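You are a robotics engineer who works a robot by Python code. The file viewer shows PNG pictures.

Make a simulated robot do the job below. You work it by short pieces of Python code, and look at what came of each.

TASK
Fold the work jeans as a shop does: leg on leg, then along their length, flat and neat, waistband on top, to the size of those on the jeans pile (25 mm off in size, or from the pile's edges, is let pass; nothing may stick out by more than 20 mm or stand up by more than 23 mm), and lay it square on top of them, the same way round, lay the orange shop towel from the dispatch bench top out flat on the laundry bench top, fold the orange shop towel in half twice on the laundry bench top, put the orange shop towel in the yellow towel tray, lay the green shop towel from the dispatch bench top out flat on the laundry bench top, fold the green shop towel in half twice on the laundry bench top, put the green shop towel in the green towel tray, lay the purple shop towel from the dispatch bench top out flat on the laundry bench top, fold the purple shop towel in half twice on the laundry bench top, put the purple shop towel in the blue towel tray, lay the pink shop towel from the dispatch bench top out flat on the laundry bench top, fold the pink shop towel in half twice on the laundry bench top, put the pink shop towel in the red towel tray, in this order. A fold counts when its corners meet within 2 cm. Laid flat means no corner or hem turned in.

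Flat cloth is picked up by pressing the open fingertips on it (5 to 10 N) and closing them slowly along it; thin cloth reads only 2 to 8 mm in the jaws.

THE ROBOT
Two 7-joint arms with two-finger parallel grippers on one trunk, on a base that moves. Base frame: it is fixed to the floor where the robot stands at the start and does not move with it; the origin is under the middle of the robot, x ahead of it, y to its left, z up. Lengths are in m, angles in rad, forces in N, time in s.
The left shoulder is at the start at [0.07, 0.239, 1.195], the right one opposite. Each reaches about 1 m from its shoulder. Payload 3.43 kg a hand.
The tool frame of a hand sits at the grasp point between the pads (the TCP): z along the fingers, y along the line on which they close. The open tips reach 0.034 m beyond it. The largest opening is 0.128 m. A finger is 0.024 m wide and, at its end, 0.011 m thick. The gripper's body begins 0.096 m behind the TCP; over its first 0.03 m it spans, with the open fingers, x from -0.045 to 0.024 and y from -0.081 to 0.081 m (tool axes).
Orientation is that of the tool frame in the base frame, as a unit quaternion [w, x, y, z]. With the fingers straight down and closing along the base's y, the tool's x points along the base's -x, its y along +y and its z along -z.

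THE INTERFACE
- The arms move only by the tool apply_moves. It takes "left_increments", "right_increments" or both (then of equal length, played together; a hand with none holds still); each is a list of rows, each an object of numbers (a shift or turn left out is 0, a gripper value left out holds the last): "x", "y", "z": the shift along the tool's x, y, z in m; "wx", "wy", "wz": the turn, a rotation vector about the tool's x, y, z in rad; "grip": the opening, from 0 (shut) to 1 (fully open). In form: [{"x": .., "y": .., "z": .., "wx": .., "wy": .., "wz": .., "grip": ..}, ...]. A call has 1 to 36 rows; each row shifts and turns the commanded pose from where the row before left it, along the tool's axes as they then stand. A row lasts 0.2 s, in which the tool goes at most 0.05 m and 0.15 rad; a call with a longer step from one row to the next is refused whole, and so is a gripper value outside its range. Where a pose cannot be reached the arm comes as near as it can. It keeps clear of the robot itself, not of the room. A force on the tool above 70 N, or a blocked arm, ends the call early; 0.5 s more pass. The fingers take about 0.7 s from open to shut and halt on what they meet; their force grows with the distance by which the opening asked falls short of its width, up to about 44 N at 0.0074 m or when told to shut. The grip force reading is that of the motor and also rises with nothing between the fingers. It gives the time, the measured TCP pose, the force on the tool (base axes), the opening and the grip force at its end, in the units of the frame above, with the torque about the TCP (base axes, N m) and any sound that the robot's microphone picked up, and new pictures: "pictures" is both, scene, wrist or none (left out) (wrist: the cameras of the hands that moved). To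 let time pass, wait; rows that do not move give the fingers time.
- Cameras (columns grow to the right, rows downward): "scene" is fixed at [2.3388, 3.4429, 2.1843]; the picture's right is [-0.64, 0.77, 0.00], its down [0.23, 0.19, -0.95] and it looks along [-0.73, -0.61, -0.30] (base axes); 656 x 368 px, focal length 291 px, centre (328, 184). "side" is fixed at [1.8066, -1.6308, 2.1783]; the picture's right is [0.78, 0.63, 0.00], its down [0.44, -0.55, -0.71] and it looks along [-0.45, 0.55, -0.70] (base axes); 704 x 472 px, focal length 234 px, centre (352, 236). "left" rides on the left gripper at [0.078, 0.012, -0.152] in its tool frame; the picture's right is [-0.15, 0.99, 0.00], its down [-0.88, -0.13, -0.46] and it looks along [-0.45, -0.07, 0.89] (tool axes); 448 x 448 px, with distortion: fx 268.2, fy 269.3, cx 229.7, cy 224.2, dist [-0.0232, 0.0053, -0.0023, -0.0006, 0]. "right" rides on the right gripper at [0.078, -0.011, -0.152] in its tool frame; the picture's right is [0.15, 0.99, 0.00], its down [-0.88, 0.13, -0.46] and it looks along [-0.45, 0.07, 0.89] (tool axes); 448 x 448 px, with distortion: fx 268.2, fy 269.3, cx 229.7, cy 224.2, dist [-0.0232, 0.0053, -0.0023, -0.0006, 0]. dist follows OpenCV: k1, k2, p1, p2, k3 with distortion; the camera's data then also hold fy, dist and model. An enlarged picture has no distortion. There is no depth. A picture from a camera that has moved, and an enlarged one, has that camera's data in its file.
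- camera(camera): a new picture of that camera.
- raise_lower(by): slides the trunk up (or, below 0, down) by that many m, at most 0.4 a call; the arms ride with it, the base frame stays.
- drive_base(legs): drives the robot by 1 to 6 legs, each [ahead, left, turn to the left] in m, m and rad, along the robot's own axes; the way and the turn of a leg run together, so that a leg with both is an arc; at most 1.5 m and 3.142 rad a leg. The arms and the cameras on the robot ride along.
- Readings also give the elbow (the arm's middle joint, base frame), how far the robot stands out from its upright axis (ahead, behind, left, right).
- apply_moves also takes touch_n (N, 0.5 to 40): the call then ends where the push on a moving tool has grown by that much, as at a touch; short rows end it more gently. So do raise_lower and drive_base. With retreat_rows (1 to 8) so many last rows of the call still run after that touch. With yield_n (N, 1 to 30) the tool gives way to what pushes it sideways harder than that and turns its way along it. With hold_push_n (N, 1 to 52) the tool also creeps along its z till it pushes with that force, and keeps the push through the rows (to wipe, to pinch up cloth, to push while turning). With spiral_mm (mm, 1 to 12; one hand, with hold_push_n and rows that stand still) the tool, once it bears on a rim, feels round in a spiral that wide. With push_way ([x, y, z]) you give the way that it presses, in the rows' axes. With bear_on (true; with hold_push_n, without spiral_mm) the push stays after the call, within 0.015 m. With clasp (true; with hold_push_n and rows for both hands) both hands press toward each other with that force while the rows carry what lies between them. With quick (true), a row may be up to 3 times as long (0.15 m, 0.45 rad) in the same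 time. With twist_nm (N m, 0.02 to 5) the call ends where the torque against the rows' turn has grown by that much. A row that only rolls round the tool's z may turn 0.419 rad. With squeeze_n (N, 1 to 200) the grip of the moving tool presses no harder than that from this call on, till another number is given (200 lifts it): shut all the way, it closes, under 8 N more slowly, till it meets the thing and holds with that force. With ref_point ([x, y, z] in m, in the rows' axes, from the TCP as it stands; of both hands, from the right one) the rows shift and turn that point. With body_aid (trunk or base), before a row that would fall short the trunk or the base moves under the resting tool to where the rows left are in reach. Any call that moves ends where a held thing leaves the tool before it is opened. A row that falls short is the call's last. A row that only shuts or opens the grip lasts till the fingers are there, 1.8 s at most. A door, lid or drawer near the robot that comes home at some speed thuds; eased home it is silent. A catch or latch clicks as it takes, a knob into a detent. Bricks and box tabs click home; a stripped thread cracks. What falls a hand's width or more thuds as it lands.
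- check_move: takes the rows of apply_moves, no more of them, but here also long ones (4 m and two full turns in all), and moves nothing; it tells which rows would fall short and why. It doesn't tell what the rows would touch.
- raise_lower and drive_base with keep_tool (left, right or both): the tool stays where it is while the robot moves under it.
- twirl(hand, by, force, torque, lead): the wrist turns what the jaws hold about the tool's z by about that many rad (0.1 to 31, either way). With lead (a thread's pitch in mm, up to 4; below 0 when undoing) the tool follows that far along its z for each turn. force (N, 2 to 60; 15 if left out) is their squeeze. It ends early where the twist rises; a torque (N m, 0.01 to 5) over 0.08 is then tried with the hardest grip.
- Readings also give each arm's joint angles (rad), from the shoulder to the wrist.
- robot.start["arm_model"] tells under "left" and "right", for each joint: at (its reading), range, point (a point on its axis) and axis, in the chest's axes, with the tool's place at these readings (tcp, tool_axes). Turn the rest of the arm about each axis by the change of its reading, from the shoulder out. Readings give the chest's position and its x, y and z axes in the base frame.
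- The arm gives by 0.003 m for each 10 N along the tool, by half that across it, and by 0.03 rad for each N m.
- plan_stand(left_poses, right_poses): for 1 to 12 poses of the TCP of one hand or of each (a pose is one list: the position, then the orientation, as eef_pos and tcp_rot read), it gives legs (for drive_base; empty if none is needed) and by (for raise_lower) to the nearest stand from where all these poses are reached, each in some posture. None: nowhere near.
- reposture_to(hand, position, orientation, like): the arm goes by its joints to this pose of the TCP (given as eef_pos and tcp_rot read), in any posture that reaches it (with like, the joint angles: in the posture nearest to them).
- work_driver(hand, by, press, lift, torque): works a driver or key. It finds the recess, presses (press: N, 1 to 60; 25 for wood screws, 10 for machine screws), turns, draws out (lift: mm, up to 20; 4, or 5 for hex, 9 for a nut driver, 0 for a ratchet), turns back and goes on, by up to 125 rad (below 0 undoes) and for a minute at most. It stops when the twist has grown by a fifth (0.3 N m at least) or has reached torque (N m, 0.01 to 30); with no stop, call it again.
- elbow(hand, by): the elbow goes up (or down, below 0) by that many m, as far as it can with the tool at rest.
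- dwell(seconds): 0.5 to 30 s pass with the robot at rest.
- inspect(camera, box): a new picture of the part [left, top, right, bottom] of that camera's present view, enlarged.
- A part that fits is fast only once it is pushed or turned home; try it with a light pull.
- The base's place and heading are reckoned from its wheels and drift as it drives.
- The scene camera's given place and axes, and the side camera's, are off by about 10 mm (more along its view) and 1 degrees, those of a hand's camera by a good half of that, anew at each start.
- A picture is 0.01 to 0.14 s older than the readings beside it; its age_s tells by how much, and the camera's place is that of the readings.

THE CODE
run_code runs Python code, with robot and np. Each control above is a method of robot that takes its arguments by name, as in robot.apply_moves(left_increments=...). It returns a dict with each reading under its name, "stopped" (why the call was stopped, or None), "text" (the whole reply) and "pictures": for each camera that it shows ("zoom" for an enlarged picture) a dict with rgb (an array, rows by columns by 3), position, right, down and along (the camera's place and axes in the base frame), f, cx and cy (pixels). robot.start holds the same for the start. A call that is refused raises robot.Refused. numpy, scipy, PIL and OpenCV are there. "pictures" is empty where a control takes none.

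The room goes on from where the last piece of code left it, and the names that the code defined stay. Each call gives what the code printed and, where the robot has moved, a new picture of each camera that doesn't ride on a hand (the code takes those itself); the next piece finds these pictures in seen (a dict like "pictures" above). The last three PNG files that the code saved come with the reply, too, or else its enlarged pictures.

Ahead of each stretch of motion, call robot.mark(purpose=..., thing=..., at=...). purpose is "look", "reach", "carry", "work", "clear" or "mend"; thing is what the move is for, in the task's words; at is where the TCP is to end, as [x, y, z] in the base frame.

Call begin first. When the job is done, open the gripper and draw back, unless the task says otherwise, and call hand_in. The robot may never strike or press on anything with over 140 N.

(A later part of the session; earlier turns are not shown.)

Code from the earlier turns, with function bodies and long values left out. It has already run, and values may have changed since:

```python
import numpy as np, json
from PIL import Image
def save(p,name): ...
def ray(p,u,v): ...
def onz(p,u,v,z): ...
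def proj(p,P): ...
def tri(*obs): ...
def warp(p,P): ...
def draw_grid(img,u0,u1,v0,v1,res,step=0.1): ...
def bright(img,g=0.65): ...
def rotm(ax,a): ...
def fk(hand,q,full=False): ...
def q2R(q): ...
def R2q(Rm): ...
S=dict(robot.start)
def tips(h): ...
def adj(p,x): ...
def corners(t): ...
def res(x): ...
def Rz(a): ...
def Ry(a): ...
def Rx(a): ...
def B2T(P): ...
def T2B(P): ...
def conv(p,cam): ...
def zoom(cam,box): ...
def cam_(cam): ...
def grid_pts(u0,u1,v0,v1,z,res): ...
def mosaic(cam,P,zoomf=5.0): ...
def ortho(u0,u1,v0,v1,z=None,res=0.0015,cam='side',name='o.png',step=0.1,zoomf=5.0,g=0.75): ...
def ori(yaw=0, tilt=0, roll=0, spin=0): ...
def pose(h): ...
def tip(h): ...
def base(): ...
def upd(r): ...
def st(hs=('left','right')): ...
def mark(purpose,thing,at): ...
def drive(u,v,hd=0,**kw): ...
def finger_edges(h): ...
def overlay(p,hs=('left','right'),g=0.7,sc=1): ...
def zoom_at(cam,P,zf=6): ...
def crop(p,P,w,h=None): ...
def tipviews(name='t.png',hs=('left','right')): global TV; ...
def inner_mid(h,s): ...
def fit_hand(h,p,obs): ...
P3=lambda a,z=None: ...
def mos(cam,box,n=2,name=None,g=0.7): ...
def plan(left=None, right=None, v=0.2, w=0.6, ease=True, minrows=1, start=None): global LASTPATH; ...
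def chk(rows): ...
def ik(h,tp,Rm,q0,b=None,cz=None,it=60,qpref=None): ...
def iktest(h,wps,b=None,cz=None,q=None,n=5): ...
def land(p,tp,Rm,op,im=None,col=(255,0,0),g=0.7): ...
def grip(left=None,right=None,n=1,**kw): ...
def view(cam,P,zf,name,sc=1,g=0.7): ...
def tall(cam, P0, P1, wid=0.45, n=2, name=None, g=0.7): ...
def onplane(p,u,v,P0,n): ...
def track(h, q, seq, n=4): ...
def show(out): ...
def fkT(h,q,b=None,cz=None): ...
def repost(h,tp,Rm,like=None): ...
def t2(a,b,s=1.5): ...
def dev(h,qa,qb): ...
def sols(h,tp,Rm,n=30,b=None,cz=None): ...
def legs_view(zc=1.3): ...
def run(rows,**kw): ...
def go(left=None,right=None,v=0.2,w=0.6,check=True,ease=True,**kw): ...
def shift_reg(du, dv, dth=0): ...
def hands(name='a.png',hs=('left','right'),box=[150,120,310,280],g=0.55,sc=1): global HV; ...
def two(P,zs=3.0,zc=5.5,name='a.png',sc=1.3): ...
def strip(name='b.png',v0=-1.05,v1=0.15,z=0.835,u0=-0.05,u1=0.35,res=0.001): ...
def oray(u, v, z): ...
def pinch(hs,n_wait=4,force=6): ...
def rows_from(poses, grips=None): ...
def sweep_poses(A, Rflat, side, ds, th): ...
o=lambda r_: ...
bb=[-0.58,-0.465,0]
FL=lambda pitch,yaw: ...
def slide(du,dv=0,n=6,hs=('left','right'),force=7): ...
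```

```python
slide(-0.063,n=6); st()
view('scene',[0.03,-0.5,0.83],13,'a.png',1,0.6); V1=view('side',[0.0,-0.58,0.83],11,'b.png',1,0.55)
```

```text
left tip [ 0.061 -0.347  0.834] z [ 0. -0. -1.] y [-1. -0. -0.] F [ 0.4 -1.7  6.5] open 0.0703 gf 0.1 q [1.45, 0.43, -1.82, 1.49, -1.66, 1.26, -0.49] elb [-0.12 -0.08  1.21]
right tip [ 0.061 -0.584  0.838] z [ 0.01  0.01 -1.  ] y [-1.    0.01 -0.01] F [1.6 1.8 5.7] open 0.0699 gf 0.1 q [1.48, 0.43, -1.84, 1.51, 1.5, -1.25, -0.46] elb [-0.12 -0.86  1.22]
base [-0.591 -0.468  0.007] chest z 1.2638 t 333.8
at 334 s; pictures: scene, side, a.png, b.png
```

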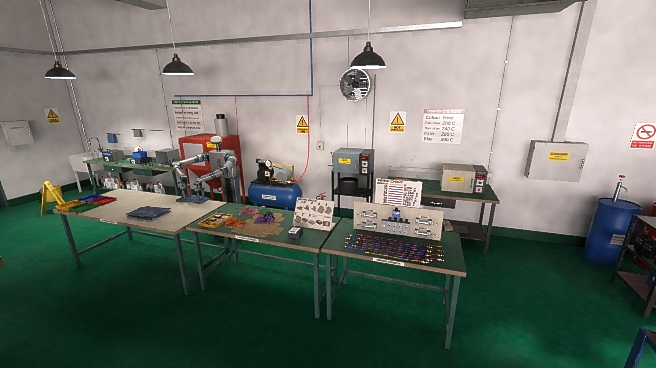

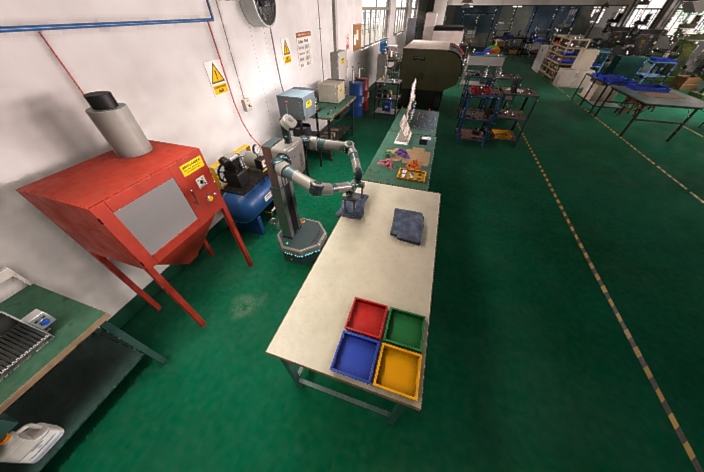

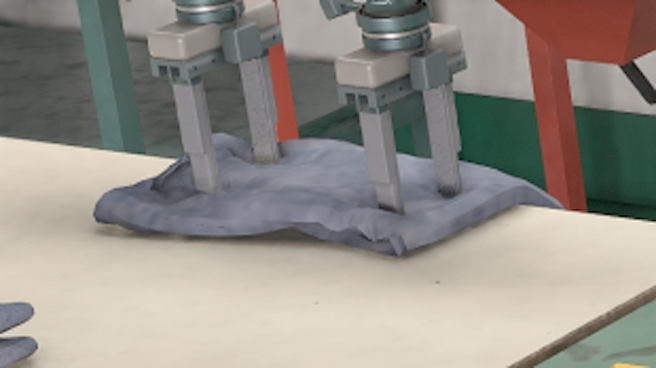

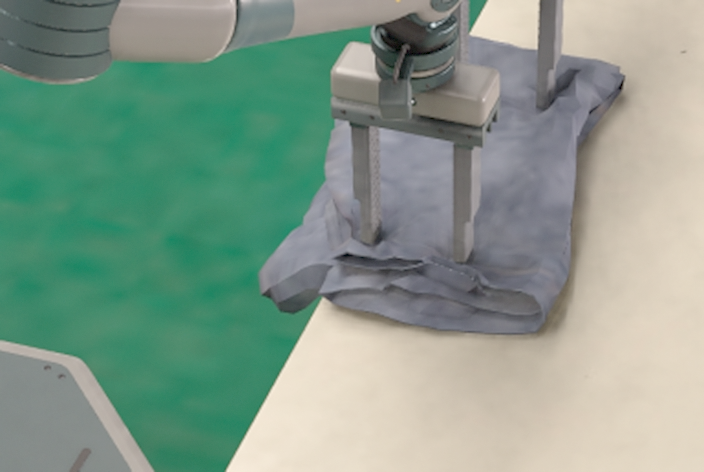

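```python
print(onplane(V1,262,285,[0,-0.62,0],[0,1,0]),onplane(V1,290,311,[0,-0.63,0],[0,1,0]))
mark('reach','work jeans',[-0.16,-0.585,0.81])
go(right=[([0.06,-0.585,0.875],),([0.03,-0.585,0.925],ori(90,0,-12)),([-0.09,-0.585,0.89],FL(40,0),0.11),([-0.125,-0.585,0.812],FL(2,0),0.128)],v=[0.12,0.2,0.22,0.22],w=0.7); st(['right'])
H1=zoom('right',[40,20,420,400]); V1=zoom_at('side',[-0.04,-0.55,0.82],10)
pad=np.zeros((472,448,3),np.uint8); pad[:448]=bright(H1['rgb'],0.55)
Image.fromarray(np.hstack([pad,overlay(V1,['right'],0.55)])).save('a.png')
```

```text
[-0.06791423 -0.62        0.79132444] [-0.03933367 -0.63        0.77762835]
right tip [-0.128 -0.589  0.807] z [ 1.    0.01 -0.04] y [-0.04 -0.01 -1.  ] F [ 0.4  1.1 -0.6] open 0.1268 gf 0.1 q [0.51, 0.55, -1.9, 2.0, -1.15, -1.77, 0.24] elb [-0.34 -0.9   0.93]
base [-0.591 -0.468  0.007] chest z 1.2633 t 338.7
at 339 s; pictures: scene, side, a.png
```

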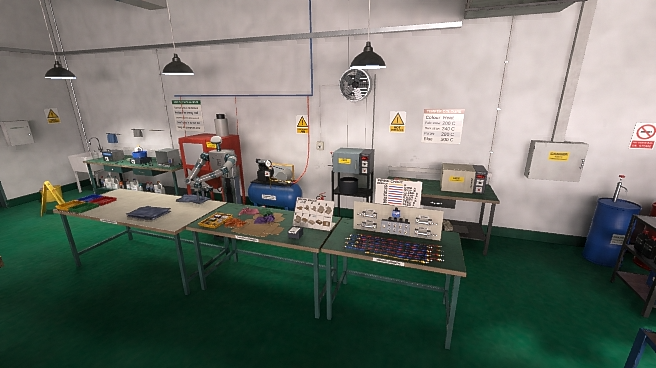

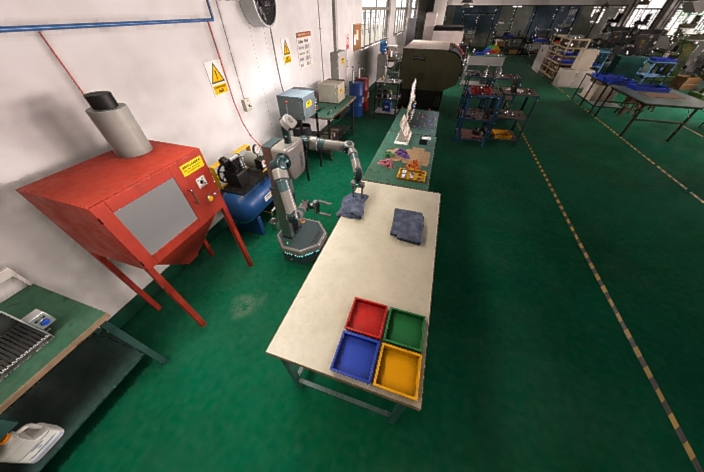

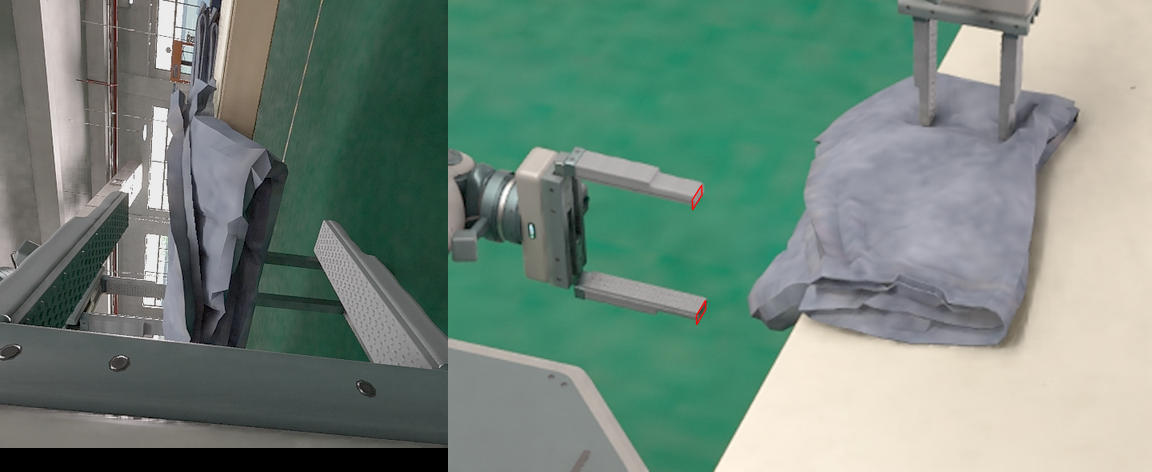

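```python
print(tri((H1,285,165),(V1,775-448,328)),tri((H1,222,272),(V1,750-448,292)))
mark('reach','work jeans',[-0.014,-0.56,0.85])
go(right=[([-0.09,-0.565,0.812],),([-0.012,-0.56,0.812],),([-0.008,-0.56,0.862],FL(6,0),0.052),([0.02,-0.56,0.862],FL(7,0)),([0.02,-0.56,0.848],None,0.024)],v=[0.1,0.1,0.05,0.04,0.03]); grip(right=0); st()
H1=zoom('right',[40,20,420,400]); V1=zoom_at('side',[-0.04,-0.55,0.82],10)
pad=np.zeros((472,448,3),np.uint8); pad[:448]=bright(H1['rgb'],0.55)
Image.fromarray(np.hstack([pad,bright(V1['rgb'],0.55)])).save('a.png')
```

```text
(array([-0.04583028, -0.61209517,  0.75577235]), [0.0016, 0.0016]) (array([-0.09591816, -0.54874937,  0.77749539]), [0.029, 0.029])
left tip [ 0.061 -0.347  0.833] z [-0. -0. -1.] y [-1. -0.  0.] F [ 0.2 -0.9  6.6] open 0.0703 gf 0.2 q [1.45, 0.43, -1.82, 1.48, -1.66, 1.26, -0.49] elb [-0.12 -0.08  1.21]
right tip [ 0.022 -0.559  0.849] z [ 0.99 -0.   -0.12] y [-0.12 -0.   -0.99] F [-1.2  0.5  0.3] open 0.0128 gf 39.7 q [0.68, 0.5, -1.66, 1.95, -0.81, -1.55, 0.15] elb [-0.27 -0.89  0.96]
base [-0.591 -0.468  0.007] chest z 1.2638 t 344.5
at 345 s; pictures: scene, side, a.png
```

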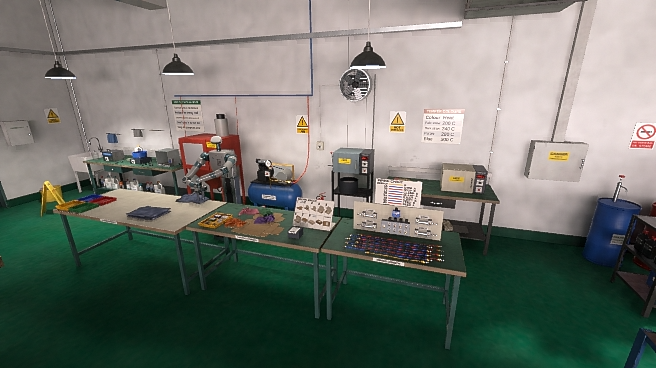

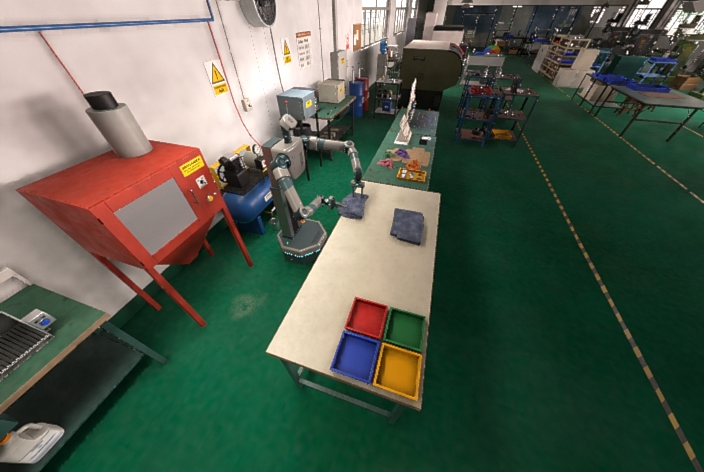

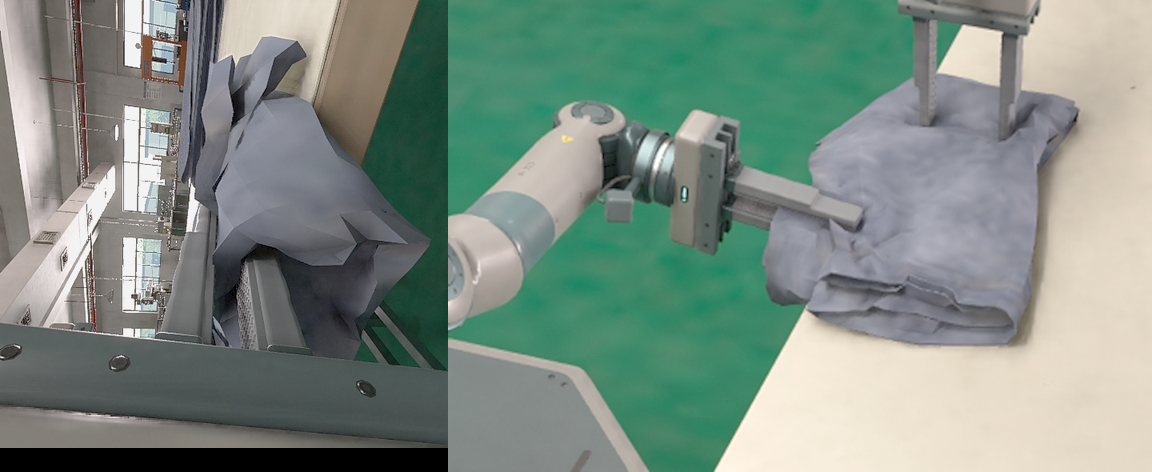

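```python
H1=mos('right',[180,60,448,340],2,'a.png',0.45); V1=view('side',[-0.03,-0.6,0.8],22,'b.png',1,0.5); print(H1['position'])
```

```text
[-0.16579569 -0.63938077  0.88602026]
at 345 s; pictures: a.png, b.png
```

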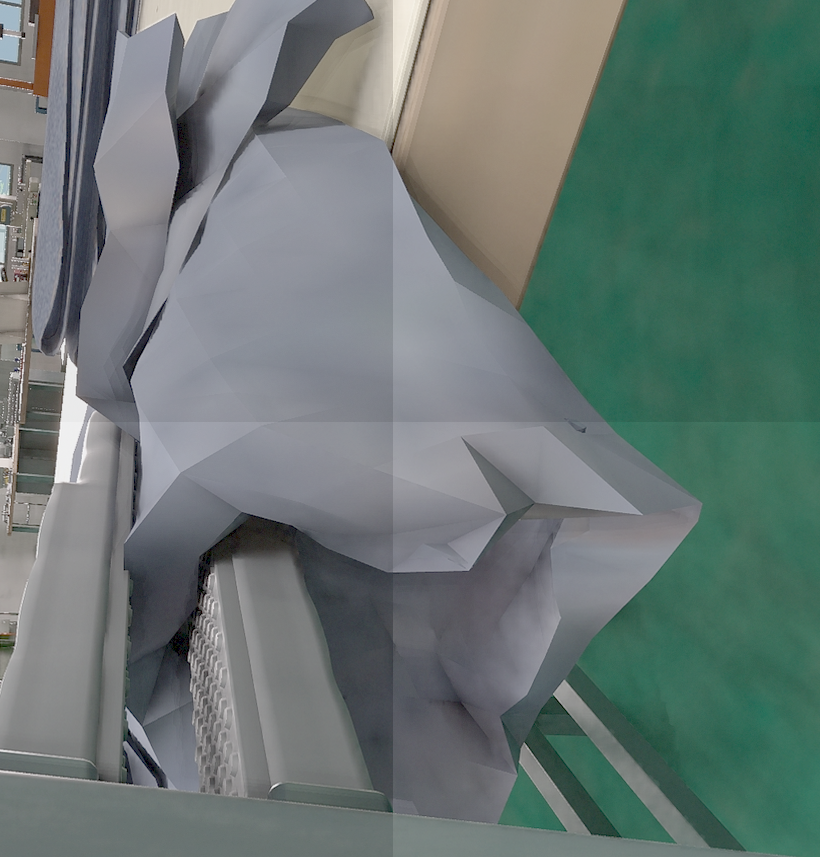

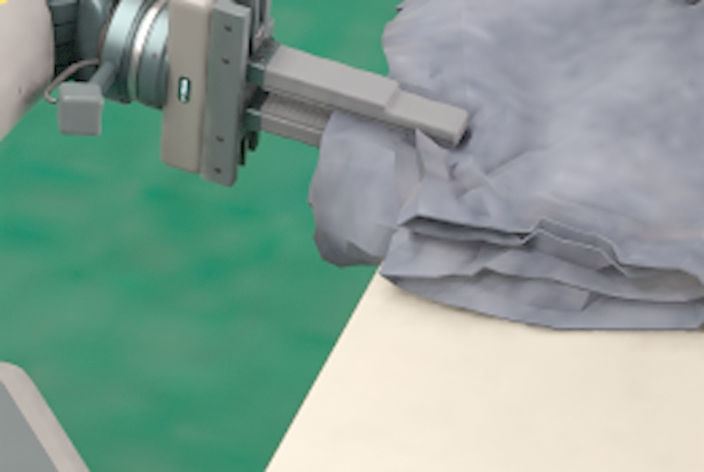

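```python
FLo=lambda pitch,yaw: Rz(np.radians(yaw))@ori(-90,0,(90-pitch))   # camera on the left side
up=[([0.06,-0.345,0.875],),([0.04,-0.33,0.94],)]
cands={}
for yw in (-35,-55):
  for nm,F in (('R',FL),):
    cands[nm,yw,'a']=up+[([0.0,-0.33,0.96],F(45,yw)),([-0.04,-0.35,0.93],F(0,yw)),([-0.12,-0.34,0.85],F(-5,yw/2)),([-0.135,-0.335,0.80],F(0,0))]
    cands[nm,yw,'b']=up+[([0.05,-0.3,1.0],F(40,yw)),([0.06,-0.3,1.08],F(-10,yw)),([-0.03,-0.3,0.95],F(-15,0)),([-0.135,-0.335,0.80],F(0,0))]
for k,w_ in cands.items(): print(k,chk(plan(left=w_,v=0.25,w=0.73))['text'][:200])
qa=ik('left',[0.03,-0.33,0.95],ori(90),S['left_joint angles'])[0]
for nm,F in (('R',FL),('L',FLo)):
    for q in sorted(sols('left',[-0.14,-0.335,0.82],F(2,0),40),key=lambda q:dev('left',qa,q)[0])[:5]:
        d,sk,T=dev('left',qa,q); print(nm,np.round(q,2),round(d,2),round(sk,2))
```

```text
('R', -35, 'a') every row is in reach
('R', -35, 'b') every row is in reach
('R', -55, 'a') every row is in reach
('R', -55, 'b') every row is in reach
R [ 0.35  0.61 -1.7   2.04 -1.25 -1.62 -2.97] 0.23 0.0
R [ 0.34  0.61 -1.69  2.04  1.89  1.62  0.16] 0.3 0.0
R [-0.15  0.52 -1.05  2.04  1.7   1.11  0.04] 0.31 0.0
R [-0.33  0.4  -0.79  2.04  1.62  0.86  0.02] 0.33 0.0
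R [-0.61 -0.14 -0.2   2.04 -2.45 -0.13 -2.49] 0.36 0.0
L [ 0.25  0.61 -1.58  2.04 -1.29 -1.53  0.14] 0.23 0.0
L [-0.12  0.54 -1.09  2.04 -1.43 -1.14  0.05] 0.25 0.0
L [-0.47  0.23 -0.55  2.04 -1.64 -0.58  0.02] 0.31 0.0
L [-0.61 -0.12 -0.22  2.04 -2.28 -0.15  0.5 ] 0.36 0.0
L [-0.6  -0.06 -0.26  2.04  1.09  0.2  -2.85] 0.39 0.0
at 345 s; pictures: scene, side
```

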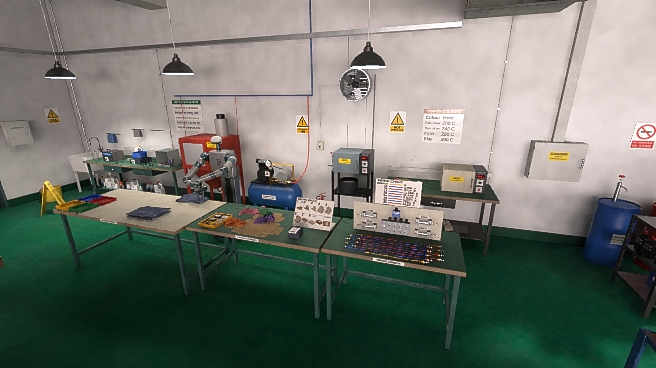

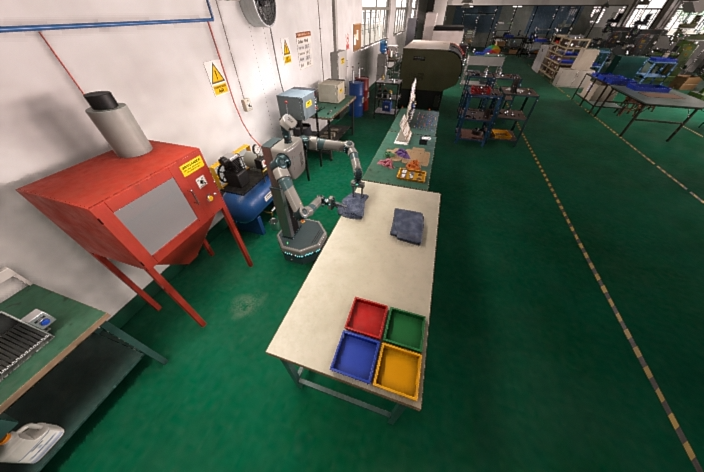

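```python
w_=up+[([0.0,-0.33,0.96],FL(45,-35)),([-0.04,-0.35,0.935],FL(0,-35)),([-0.125,-0.34,0.86],FL(-5,-17),0.1),([-0.14,-0.335,0.80],FL(0,0),0.128)]
c=chk(plan(left=w_+[([0.01,-0.335,0.795],),([0.02,-0.335,0.85],FL(7,0)),([0.1,-0.335,1.06],FL(15,0)),([0.38,-0.335,1.06],),([0.27,-0.335,0.88],)],v=0.25,w=0.73))['text']; print(c)
if c.startswith('every'):
    mark('reach','work jeans',[-0.17,-0.335,0.8])
    go(left=w_,v=[0.12,0.2,0.22,0.22,0.22,0.2],w=0.7); st()
    H1=mos('left',[100,0,400,340],2,'a.png',0.45); V1=view('side',[-0.03,-0.45,0.8],13,'b.png',1,0.5); print(H1['position'])
```

```text
left hand would fall short: row 18, 19, 20, 21, 22, 23, 24, 25, 26, 27, 28, 29, 30 (row 18: the arm would meet the robot's body; short by 0.04 m and 0.07 rad; another posture of the arm reaches the last pose; with body_aid the robot looks for a place from which the rows are in reach)
at 345 s; pictures: scene, side
```

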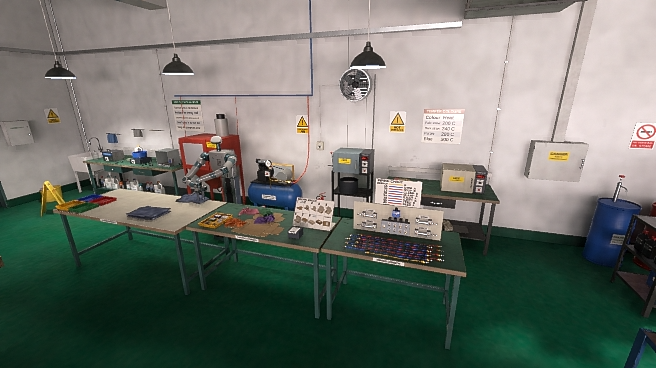

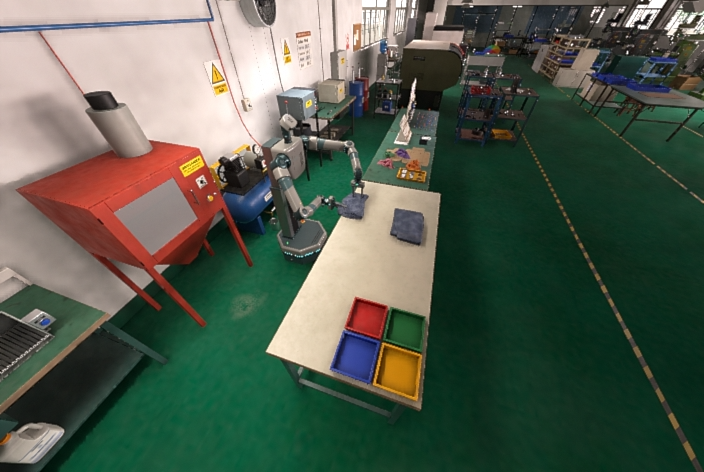

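```python
def tail(F): return [([-0.14,-0.335,0.80],F(0,0)),([0.01,-0.335,0.795],),([0.02,-0.335,0.85],F(7,0)),([0.1,-0.335,1.06],F(15,0)),([0.38,-0.335,1.06],),([0.27,-0.335,0.88],)]
sp=lambda Rm,a: Rm@Rz(np.radians(a))
cands={}
for yw in (-35,-55):
    cands['Ra',yw]=up+[([0.0,-0.33,0.96],FL(45,yw)),([-0.04,-0.35,0.935],FL(0,yw)),([-0.125,-0.34,0.86],FL(-5,yw/2))]+tail(FL)
    cands['Rb',yw]=up+[([0.05,-0.3,1.0],FL(40,yw)),([0.06,-0.3,1.08],FL(-10,yw)),([-0.03,-0.3,0.95],FL(-15,0))]+tail(FL)
    for sg in (1,-1):
        cands['La',yw,sg]=up+[([0.0,-0.33,0.96],sp(FL(45,yw),sg*60)),([-0.04,-0.35,0.95],sp(FL(0,yw),sg*130)),([-0.125,-0.34,0.86],FLo(-5,yw/2))]+tail(FLo)
for k,w_ in cands.items():
    rows=plan(left=w_,v=0.25,w=0.73); print(k,len(rows['left']),chk(rows)['text'][:170])
```

```text
('Ra', -35) 60 left hand would fall short: row 18, 19, 20, 21, 22, 23, 24, 25, 26, 27, 28, 29, 30 (row 18: the arm would meet the robot's body; short by 0.039 m and 0.07 rad; another po
('Rb', -35) 67 left hand would fall short: row 22, 23, 24, 25, 26, 27, 28, 29, 30, 31, 32, 33, 34 (row 22: the arm would meet the robot's body; short by 0.064 m and 0.14 rad; another po
('La', -35, 1) 82 left hand would fall short: row 11, 12, 13, 14, 15, 16, 17, 18, 19, 20, 21, 22, 23, 24, 25, 26, 27, 28 (row 11: joint 5, 7 at its end (1 is at the shoulder); short by 0.0
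('La', -35, -1) 72 every row is in reach
('Ra', -55) 66 every row is in reach
('Rb', -55) 73 every row is in reach
('La', -55, 1) 88 left hand would fall short: row 14, 15, 16, 17, 18, 19, 20, 21, 22, 23, 24, 25, 26, 27, 28, 29, 30 (row 14: joint 5, 7 at its end (1 is at the shoulder); short by 0.013 m
('La', -55, -1) 73 every row is in reach
at 345 s; pictures: scene, side
```

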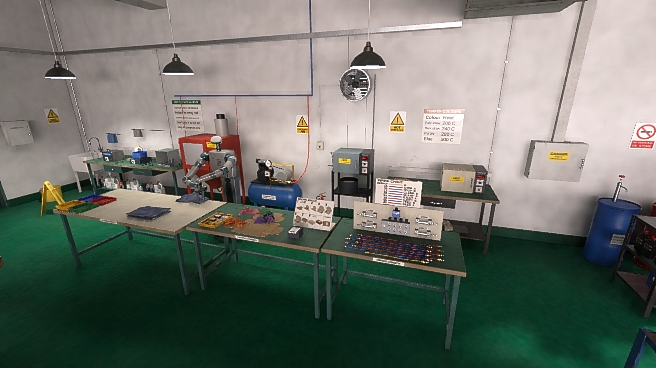

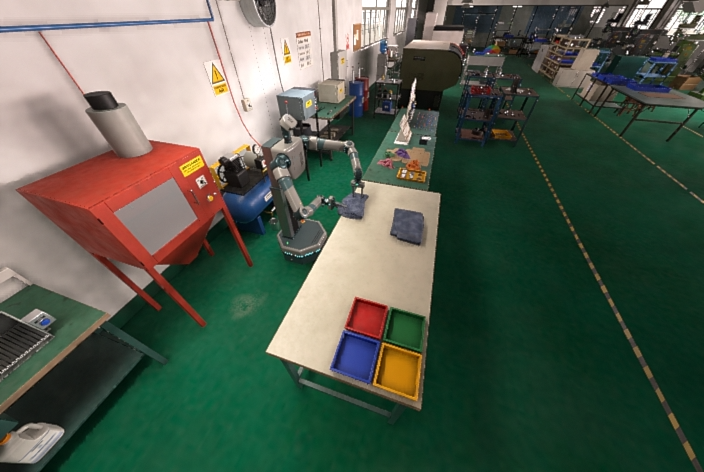

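```python
w_=cands['La',-55,-1][:6]; w_[4]=w_[4]+(0.1,); w_[5]=w_[5]+(0.128,)
mark('reach','work jeans',[-0.17,-0.335,0.8])
go(left=w_,v=[0.12,0.2,0.22,0.22,0.22,0.2],w=0.73); st()
H1=mos('left',[60,0,380,340],2,'a.png',0.45); V1=view('side',[-0.03,-0.45,0.8],13,'b.png',1,0.5); print(H1['position'])
```

```text
left tip [-0.138 -0.334  0.798] z [ 1.   -0.01 -0.  ] y [ 0. -0.  1.] F [-0.3 -0.1  0.3] open 0.1278 gf 0.1 q [-0.59, -0.12, -0.17, 1.95, 0.28, 0.22, -2.05] elb [-0.73 -0.29  0.89]
right tip [ 0.022 -0.559  0.849] z [ 0.99 -0.   -0.12] y [-0.12 -0.   -0.99] F [-0.7  0.2  0.4] open 0.0128 gf 40.5 q [0.68, 0.5, -1.66, 1.94, -0.8, -1.54, 0.15] elb [-0.27 -0.89  0.96]
base [-0.591 -0.468  0.007] chest z 1.2641 t 353.2
[-0.31788078 -0.25957948  0.81700062]
at 353 s; pictures: scene, side, a.png, b.png
```

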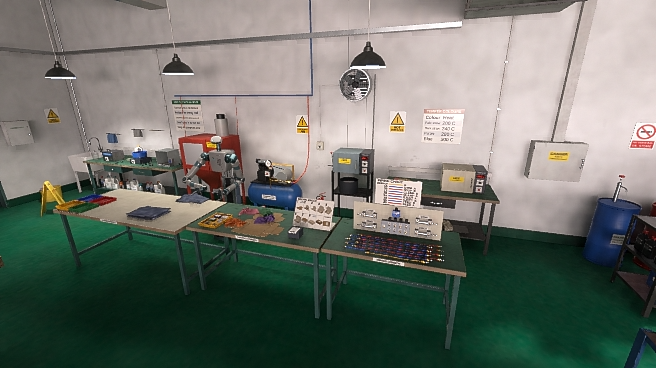

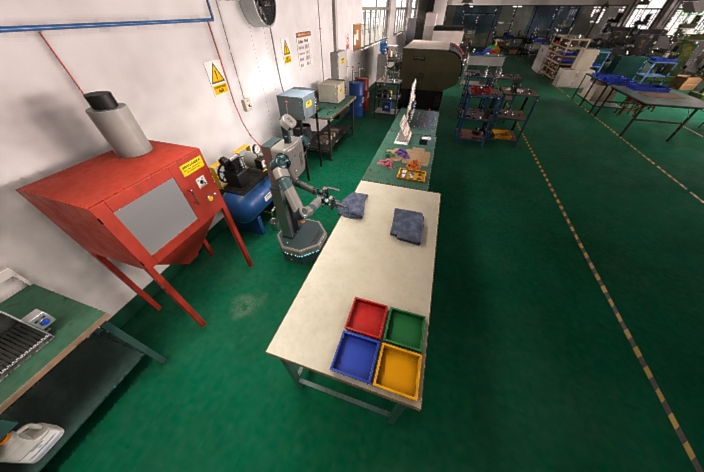

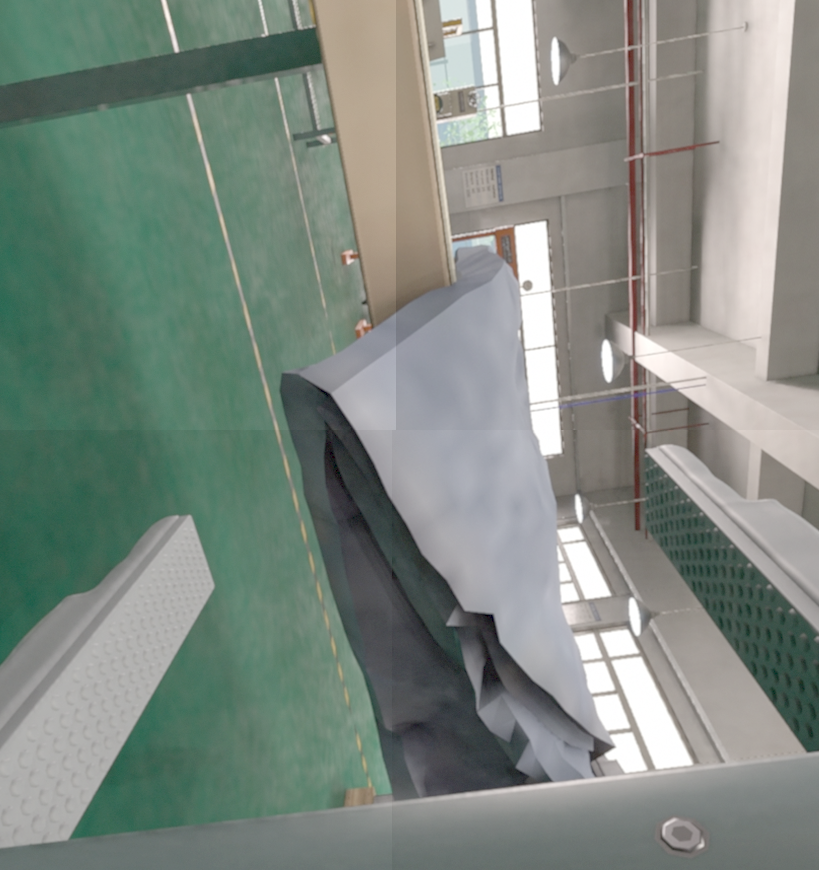

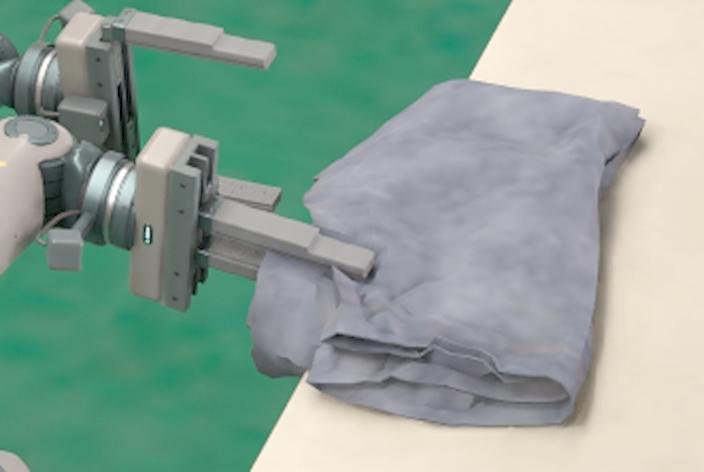

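```python
import inspect
st()
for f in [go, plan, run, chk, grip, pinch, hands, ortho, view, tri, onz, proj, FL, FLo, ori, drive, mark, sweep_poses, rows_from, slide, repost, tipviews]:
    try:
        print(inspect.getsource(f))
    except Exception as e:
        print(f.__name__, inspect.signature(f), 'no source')
```

```text
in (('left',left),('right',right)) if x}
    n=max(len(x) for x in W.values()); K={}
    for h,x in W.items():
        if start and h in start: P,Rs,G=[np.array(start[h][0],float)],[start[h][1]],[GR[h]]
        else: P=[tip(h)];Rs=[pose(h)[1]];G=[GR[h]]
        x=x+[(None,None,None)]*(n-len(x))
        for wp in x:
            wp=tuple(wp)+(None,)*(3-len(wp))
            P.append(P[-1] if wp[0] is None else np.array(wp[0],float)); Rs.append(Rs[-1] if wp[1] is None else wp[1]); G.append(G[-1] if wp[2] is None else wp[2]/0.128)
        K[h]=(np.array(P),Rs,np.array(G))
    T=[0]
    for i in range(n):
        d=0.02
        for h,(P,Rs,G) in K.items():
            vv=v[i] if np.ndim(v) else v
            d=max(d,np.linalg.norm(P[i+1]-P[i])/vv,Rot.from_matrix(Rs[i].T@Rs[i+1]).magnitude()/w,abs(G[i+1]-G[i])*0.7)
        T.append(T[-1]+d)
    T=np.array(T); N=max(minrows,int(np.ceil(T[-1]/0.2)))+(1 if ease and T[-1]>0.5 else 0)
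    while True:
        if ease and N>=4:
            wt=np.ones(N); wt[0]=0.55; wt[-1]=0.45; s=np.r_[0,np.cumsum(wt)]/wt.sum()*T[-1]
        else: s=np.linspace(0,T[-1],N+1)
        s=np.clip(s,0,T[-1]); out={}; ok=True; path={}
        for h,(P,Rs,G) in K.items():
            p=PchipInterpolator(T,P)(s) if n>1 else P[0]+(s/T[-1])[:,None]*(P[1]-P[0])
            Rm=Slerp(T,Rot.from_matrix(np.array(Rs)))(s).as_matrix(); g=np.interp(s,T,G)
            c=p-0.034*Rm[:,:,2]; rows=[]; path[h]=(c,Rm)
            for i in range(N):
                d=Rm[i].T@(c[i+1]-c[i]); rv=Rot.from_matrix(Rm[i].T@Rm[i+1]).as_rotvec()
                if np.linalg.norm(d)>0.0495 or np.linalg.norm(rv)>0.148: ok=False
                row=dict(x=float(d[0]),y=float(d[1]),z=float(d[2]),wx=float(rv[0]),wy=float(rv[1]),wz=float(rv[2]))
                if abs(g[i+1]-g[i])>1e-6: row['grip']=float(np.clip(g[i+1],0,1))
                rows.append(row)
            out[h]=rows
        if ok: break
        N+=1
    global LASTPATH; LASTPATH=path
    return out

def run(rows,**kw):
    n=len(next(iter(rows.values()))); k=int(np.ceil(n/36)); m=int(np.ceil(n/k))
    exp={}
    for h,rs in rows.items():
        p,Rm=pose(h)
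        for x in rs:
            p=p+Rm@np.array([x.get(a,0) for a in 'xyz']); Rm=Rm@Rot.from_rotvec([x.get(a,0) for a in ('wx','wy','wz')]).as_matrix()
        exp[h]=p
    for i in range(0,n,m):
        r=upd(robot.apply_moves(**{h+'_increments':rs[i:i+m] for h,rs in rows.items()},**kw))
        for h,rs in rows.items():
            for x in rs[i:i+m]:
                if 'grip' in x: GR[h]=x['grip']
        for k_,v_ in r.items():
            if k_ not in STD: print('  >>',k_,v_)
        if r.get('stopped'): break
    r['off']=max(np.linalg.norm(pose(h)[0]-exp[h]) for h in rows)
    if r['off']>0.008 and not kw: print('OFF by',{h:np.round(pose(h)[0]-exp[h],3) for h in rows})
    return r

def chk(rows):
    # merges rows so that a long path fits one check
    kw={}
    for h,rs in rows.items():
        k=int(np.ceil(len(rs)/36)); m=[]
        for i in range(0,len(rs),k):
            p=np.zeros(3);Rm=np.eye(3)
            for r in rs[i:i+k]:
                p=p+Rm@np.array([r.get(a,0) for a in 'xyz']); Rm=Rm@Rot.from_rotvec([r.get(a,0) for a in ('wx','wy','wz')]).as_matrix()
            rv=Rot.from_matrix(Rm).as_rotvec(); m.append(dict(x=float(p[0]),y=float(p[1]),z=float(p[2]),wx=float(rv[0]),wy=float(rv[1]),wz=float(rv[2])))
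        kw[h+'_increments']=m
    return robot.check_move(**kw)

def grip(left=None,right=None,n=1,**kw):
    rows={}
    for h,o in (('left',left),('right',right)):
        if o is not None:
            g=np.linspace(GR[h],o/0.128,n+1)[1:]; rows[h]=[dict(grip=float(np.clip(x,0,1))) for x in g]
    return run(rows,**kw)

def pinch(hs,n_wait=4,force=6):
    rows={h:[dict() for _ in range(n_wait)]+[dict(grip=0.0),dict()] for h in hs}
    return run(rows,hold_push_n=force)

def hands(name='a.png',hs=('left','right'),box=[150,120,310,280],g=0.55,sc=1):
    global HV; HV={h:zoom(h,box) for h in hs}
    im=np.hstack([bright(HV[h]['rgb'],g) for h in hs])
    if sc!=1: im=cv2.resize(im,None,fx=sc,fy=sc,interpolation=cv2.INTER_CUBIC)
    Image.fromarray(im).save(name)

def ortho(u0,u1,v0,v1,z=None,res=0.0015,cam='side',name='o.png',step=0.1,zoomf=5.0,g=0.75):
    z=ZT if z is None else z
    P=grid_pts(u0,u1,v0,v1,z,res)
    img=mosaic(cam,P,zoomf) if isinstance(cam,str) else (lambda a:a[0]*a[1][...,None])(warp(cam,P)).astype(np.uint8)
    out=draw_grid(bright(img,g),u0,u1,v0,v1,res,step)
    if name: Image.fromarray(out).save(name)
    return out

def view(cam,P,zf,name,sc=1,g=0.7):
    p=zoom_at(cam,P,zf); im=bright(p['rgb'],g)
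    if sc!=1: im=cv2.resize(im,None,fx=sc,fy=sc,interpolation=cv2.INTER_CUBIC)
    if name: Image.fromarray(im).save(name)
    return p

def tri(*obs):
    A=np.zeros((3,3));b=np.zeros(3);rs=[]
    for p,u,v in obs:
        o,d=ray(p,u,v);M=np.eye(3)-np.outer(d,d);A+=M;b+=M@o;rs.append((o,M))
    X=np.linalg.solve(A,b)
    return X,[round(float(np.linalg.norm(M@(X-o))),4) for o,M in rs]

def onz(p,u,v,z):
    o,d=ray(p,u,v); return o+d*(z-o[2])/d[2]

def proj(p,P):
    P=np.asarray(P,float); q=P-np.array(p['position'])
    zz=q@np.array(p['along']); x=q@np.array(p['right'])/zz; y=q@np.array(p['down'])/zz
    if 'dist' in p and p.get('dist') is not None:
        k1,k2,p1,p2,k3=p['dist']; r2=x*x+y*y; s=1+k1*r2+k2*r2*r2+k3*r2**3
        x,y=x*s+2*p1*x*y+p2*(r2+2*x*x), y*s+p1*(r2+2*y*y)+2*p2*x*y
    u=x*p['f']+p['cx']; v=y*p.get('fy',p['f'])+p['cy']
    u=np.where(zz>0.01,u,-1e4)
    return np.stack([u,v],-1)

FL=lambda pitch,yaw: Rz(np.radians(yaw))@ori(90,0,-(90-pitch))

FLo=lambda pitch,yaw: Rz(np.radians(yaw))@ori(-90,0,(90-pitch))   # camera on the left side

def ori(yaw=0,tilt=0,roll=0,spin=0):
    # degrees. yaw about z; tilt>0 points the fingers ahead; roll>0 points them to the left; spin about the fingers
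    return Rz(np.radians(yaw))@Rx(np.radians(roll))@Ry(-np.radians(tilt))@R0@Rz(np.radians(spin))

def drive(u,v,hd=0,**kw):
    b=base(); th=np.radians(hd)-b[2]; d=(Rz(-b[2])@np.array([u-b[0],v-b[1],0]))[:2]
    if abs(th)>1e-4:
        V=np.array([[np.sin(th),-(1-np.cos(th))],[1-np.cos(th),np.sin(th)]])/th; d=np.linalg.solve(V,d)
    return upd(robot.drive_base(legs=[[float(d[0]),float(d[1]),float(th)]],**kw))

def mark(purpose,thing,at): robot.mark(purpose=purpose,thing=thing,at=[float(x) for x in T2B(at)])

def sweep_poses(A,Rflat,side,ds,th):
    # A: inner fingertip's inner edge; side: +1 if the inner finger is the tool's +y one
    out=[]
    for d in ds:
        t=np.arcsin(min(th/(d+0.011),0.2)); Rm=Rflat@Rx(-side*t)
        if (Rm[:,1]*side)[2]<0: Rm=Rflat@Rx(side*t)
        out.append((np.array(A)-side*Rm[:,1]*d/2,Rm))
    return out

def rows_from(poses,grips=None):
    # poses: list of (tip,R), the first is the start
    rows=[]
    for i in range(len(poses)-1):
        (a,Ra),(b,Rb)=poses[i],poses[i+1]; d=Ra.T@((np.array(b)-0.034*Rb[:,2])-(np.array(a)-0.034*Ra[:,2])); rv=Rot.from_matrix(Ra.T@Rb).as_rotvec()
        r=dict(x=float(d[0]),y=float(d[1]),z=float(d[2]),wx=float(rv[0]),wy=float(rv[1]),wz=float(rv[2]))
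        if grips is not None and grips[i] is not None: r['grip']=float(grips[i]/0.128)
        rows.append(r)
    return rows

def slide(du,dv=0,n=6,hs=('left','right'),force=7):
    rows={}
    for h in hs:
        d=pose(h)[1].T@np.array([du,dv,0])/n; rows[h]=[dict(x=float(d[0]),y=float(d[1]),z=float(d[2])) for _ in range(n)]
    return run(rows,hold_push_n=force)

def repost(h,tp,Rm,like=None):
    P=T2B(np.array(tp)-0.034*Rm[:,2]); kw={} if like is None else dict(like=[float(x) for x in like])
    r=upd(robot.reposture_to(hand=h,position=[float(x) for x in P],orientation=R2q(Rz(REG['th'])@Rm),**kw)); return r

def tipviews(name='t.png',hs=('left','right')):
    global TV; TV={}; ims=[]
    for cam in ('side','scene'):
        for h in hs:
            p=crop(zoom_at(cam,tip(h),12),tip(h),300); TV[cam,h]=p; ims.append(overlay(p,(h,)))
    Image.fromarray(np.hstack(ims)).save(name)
at 353 s; pictures: none, as the robot has not moved
```

```python
st()
hands('a.png',box=[0,0,448,448],g=0.6)
two(np.array([0.0,-0.45,0.82]))
```

```text
left tip [-0.138 -0.334  0.798] z [ 1.   -0.01 -0.  ] y [ 0. -0.  1.] F [-0.3 -0.1  0.3] open 0.1278 gf 0.1 q [-0.59, -0.12, -0.17, 1.95, 0.28, 0.22, -2.05] elb [-0.73 -0.29  0.89]
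right tip [ 0.022 -0.559  0.849] z [ 0.99 -0.   -0.12] y [-0.12 -0.   -0.99] F [-0.7  0.2  0.4] open 0.0128 gf 40.5 q [0.68, 0.5, -1.66, 1.94, -0.8, -1.54, 0.15] elb [-0.27 -0.89  0.96]
base [-0.591 -0.468  0.007] chest z 1.2641 t 353.2
at 353 s; pictures: a.png
```

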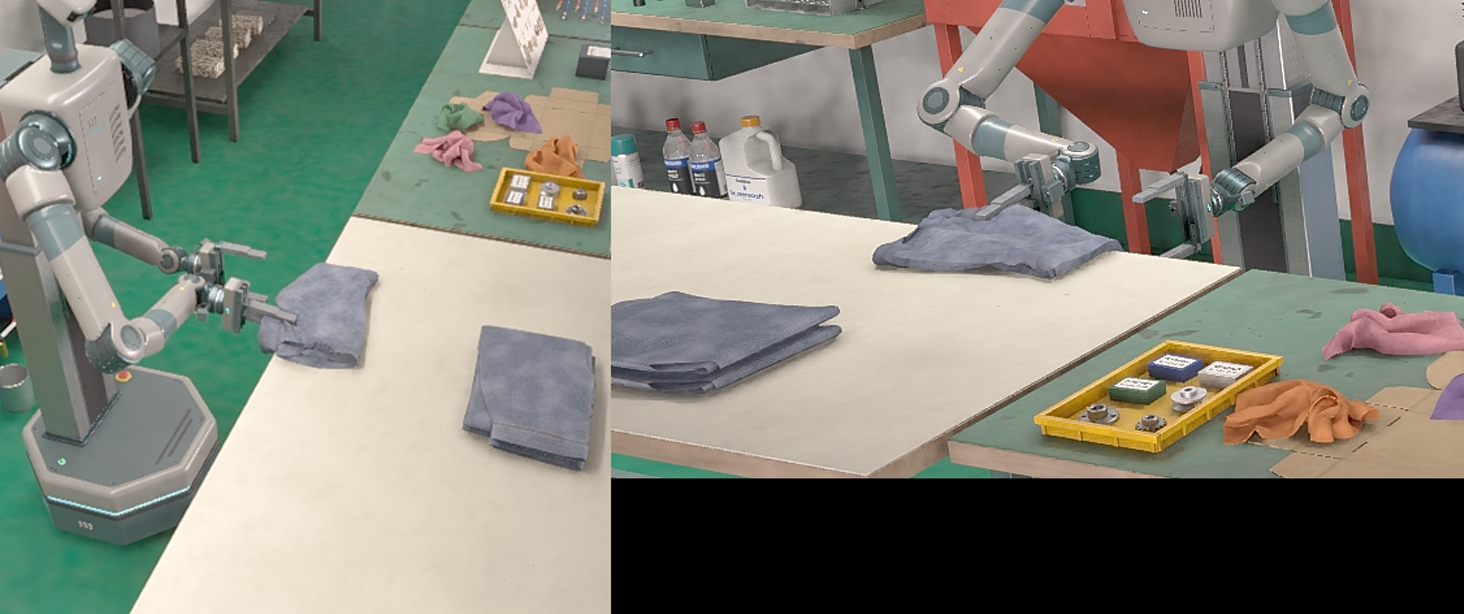

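```python
hands('h.png',box=[0,0,448,448],g=0.6,sc=1.6)
view('side',np.array([-0.02,-0.45,0.81]),8,'s.png',sc=1.6,g=0.55)
for h in HV: print(h,np.round(HV[h]['position'],3),np.round(HV[h]['along'],2),np.round(HV[h]['right'],2),HV[h]['rgb'].shape)
```

```text
left [-0.318 -0.26   0.817] [ 0.89 -0.45 -0.07] [-0.   -0.15  0.99] (448, 448, 3)
right [-0.166 -0.64   0.886] [ 0.88  0.44 -0.18] [-0.12 -0.15 -0.98] (448, 448, 3)
at 353 s; pictures: h.png, s.png
```

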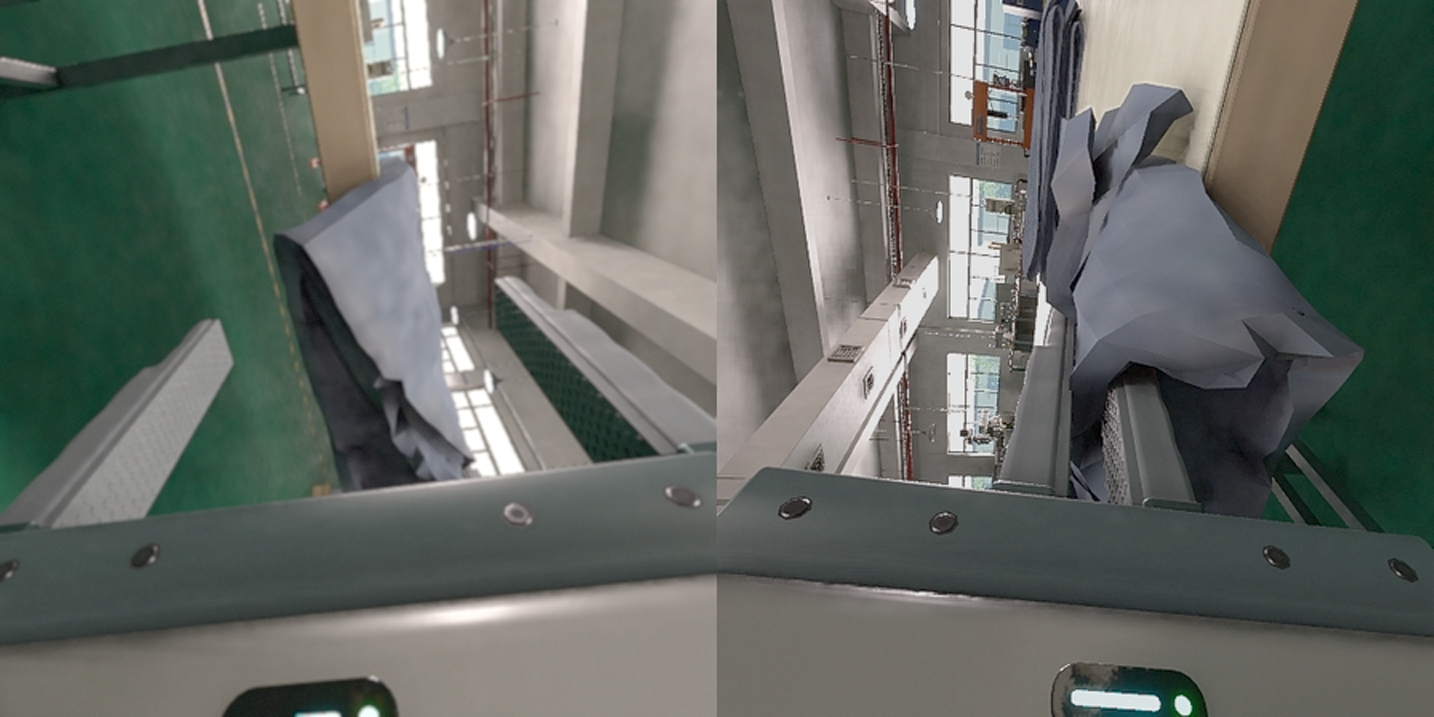

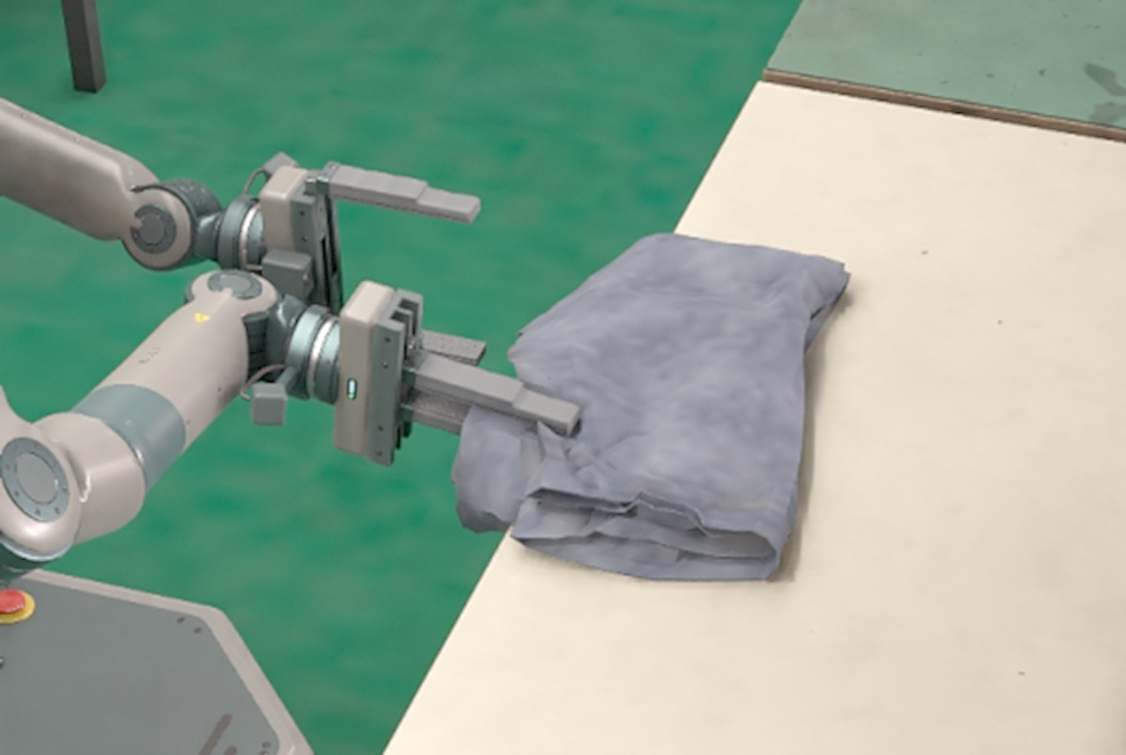

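```python
mark('reach','work jeans',(0.0,-0.334,0.835))
r=go(left=[((0.008,-0.336,0.796),FLo(0,0),0.128)],v=0.15)
st(['left'])
hands('h.png',hs=('left',),box=[0,0,448,448],g=0.6,sc=1.6)
view('side',np.array([-0.02,-0.45,0.81]),8,'s.png',sc=1.6,g=0.55)
```

```text
left tip [ 0.004 -0.337  0.794] z [1.   0.   0.01] y [-0.01  0.    1.  ] F [-0.5  0.6 -0.3] open 0.1278 gf 0.2 q [-0.26, -0.15, -0.12, 1.75, 0.72, 0.12, -2.46] elb [-0.6  -0.3   0.85]
base [-0.591 -0.468  0.007] chest z 1.2646 t 355.6
at 356 s; pictures: scene, side, h.png, s.png
```

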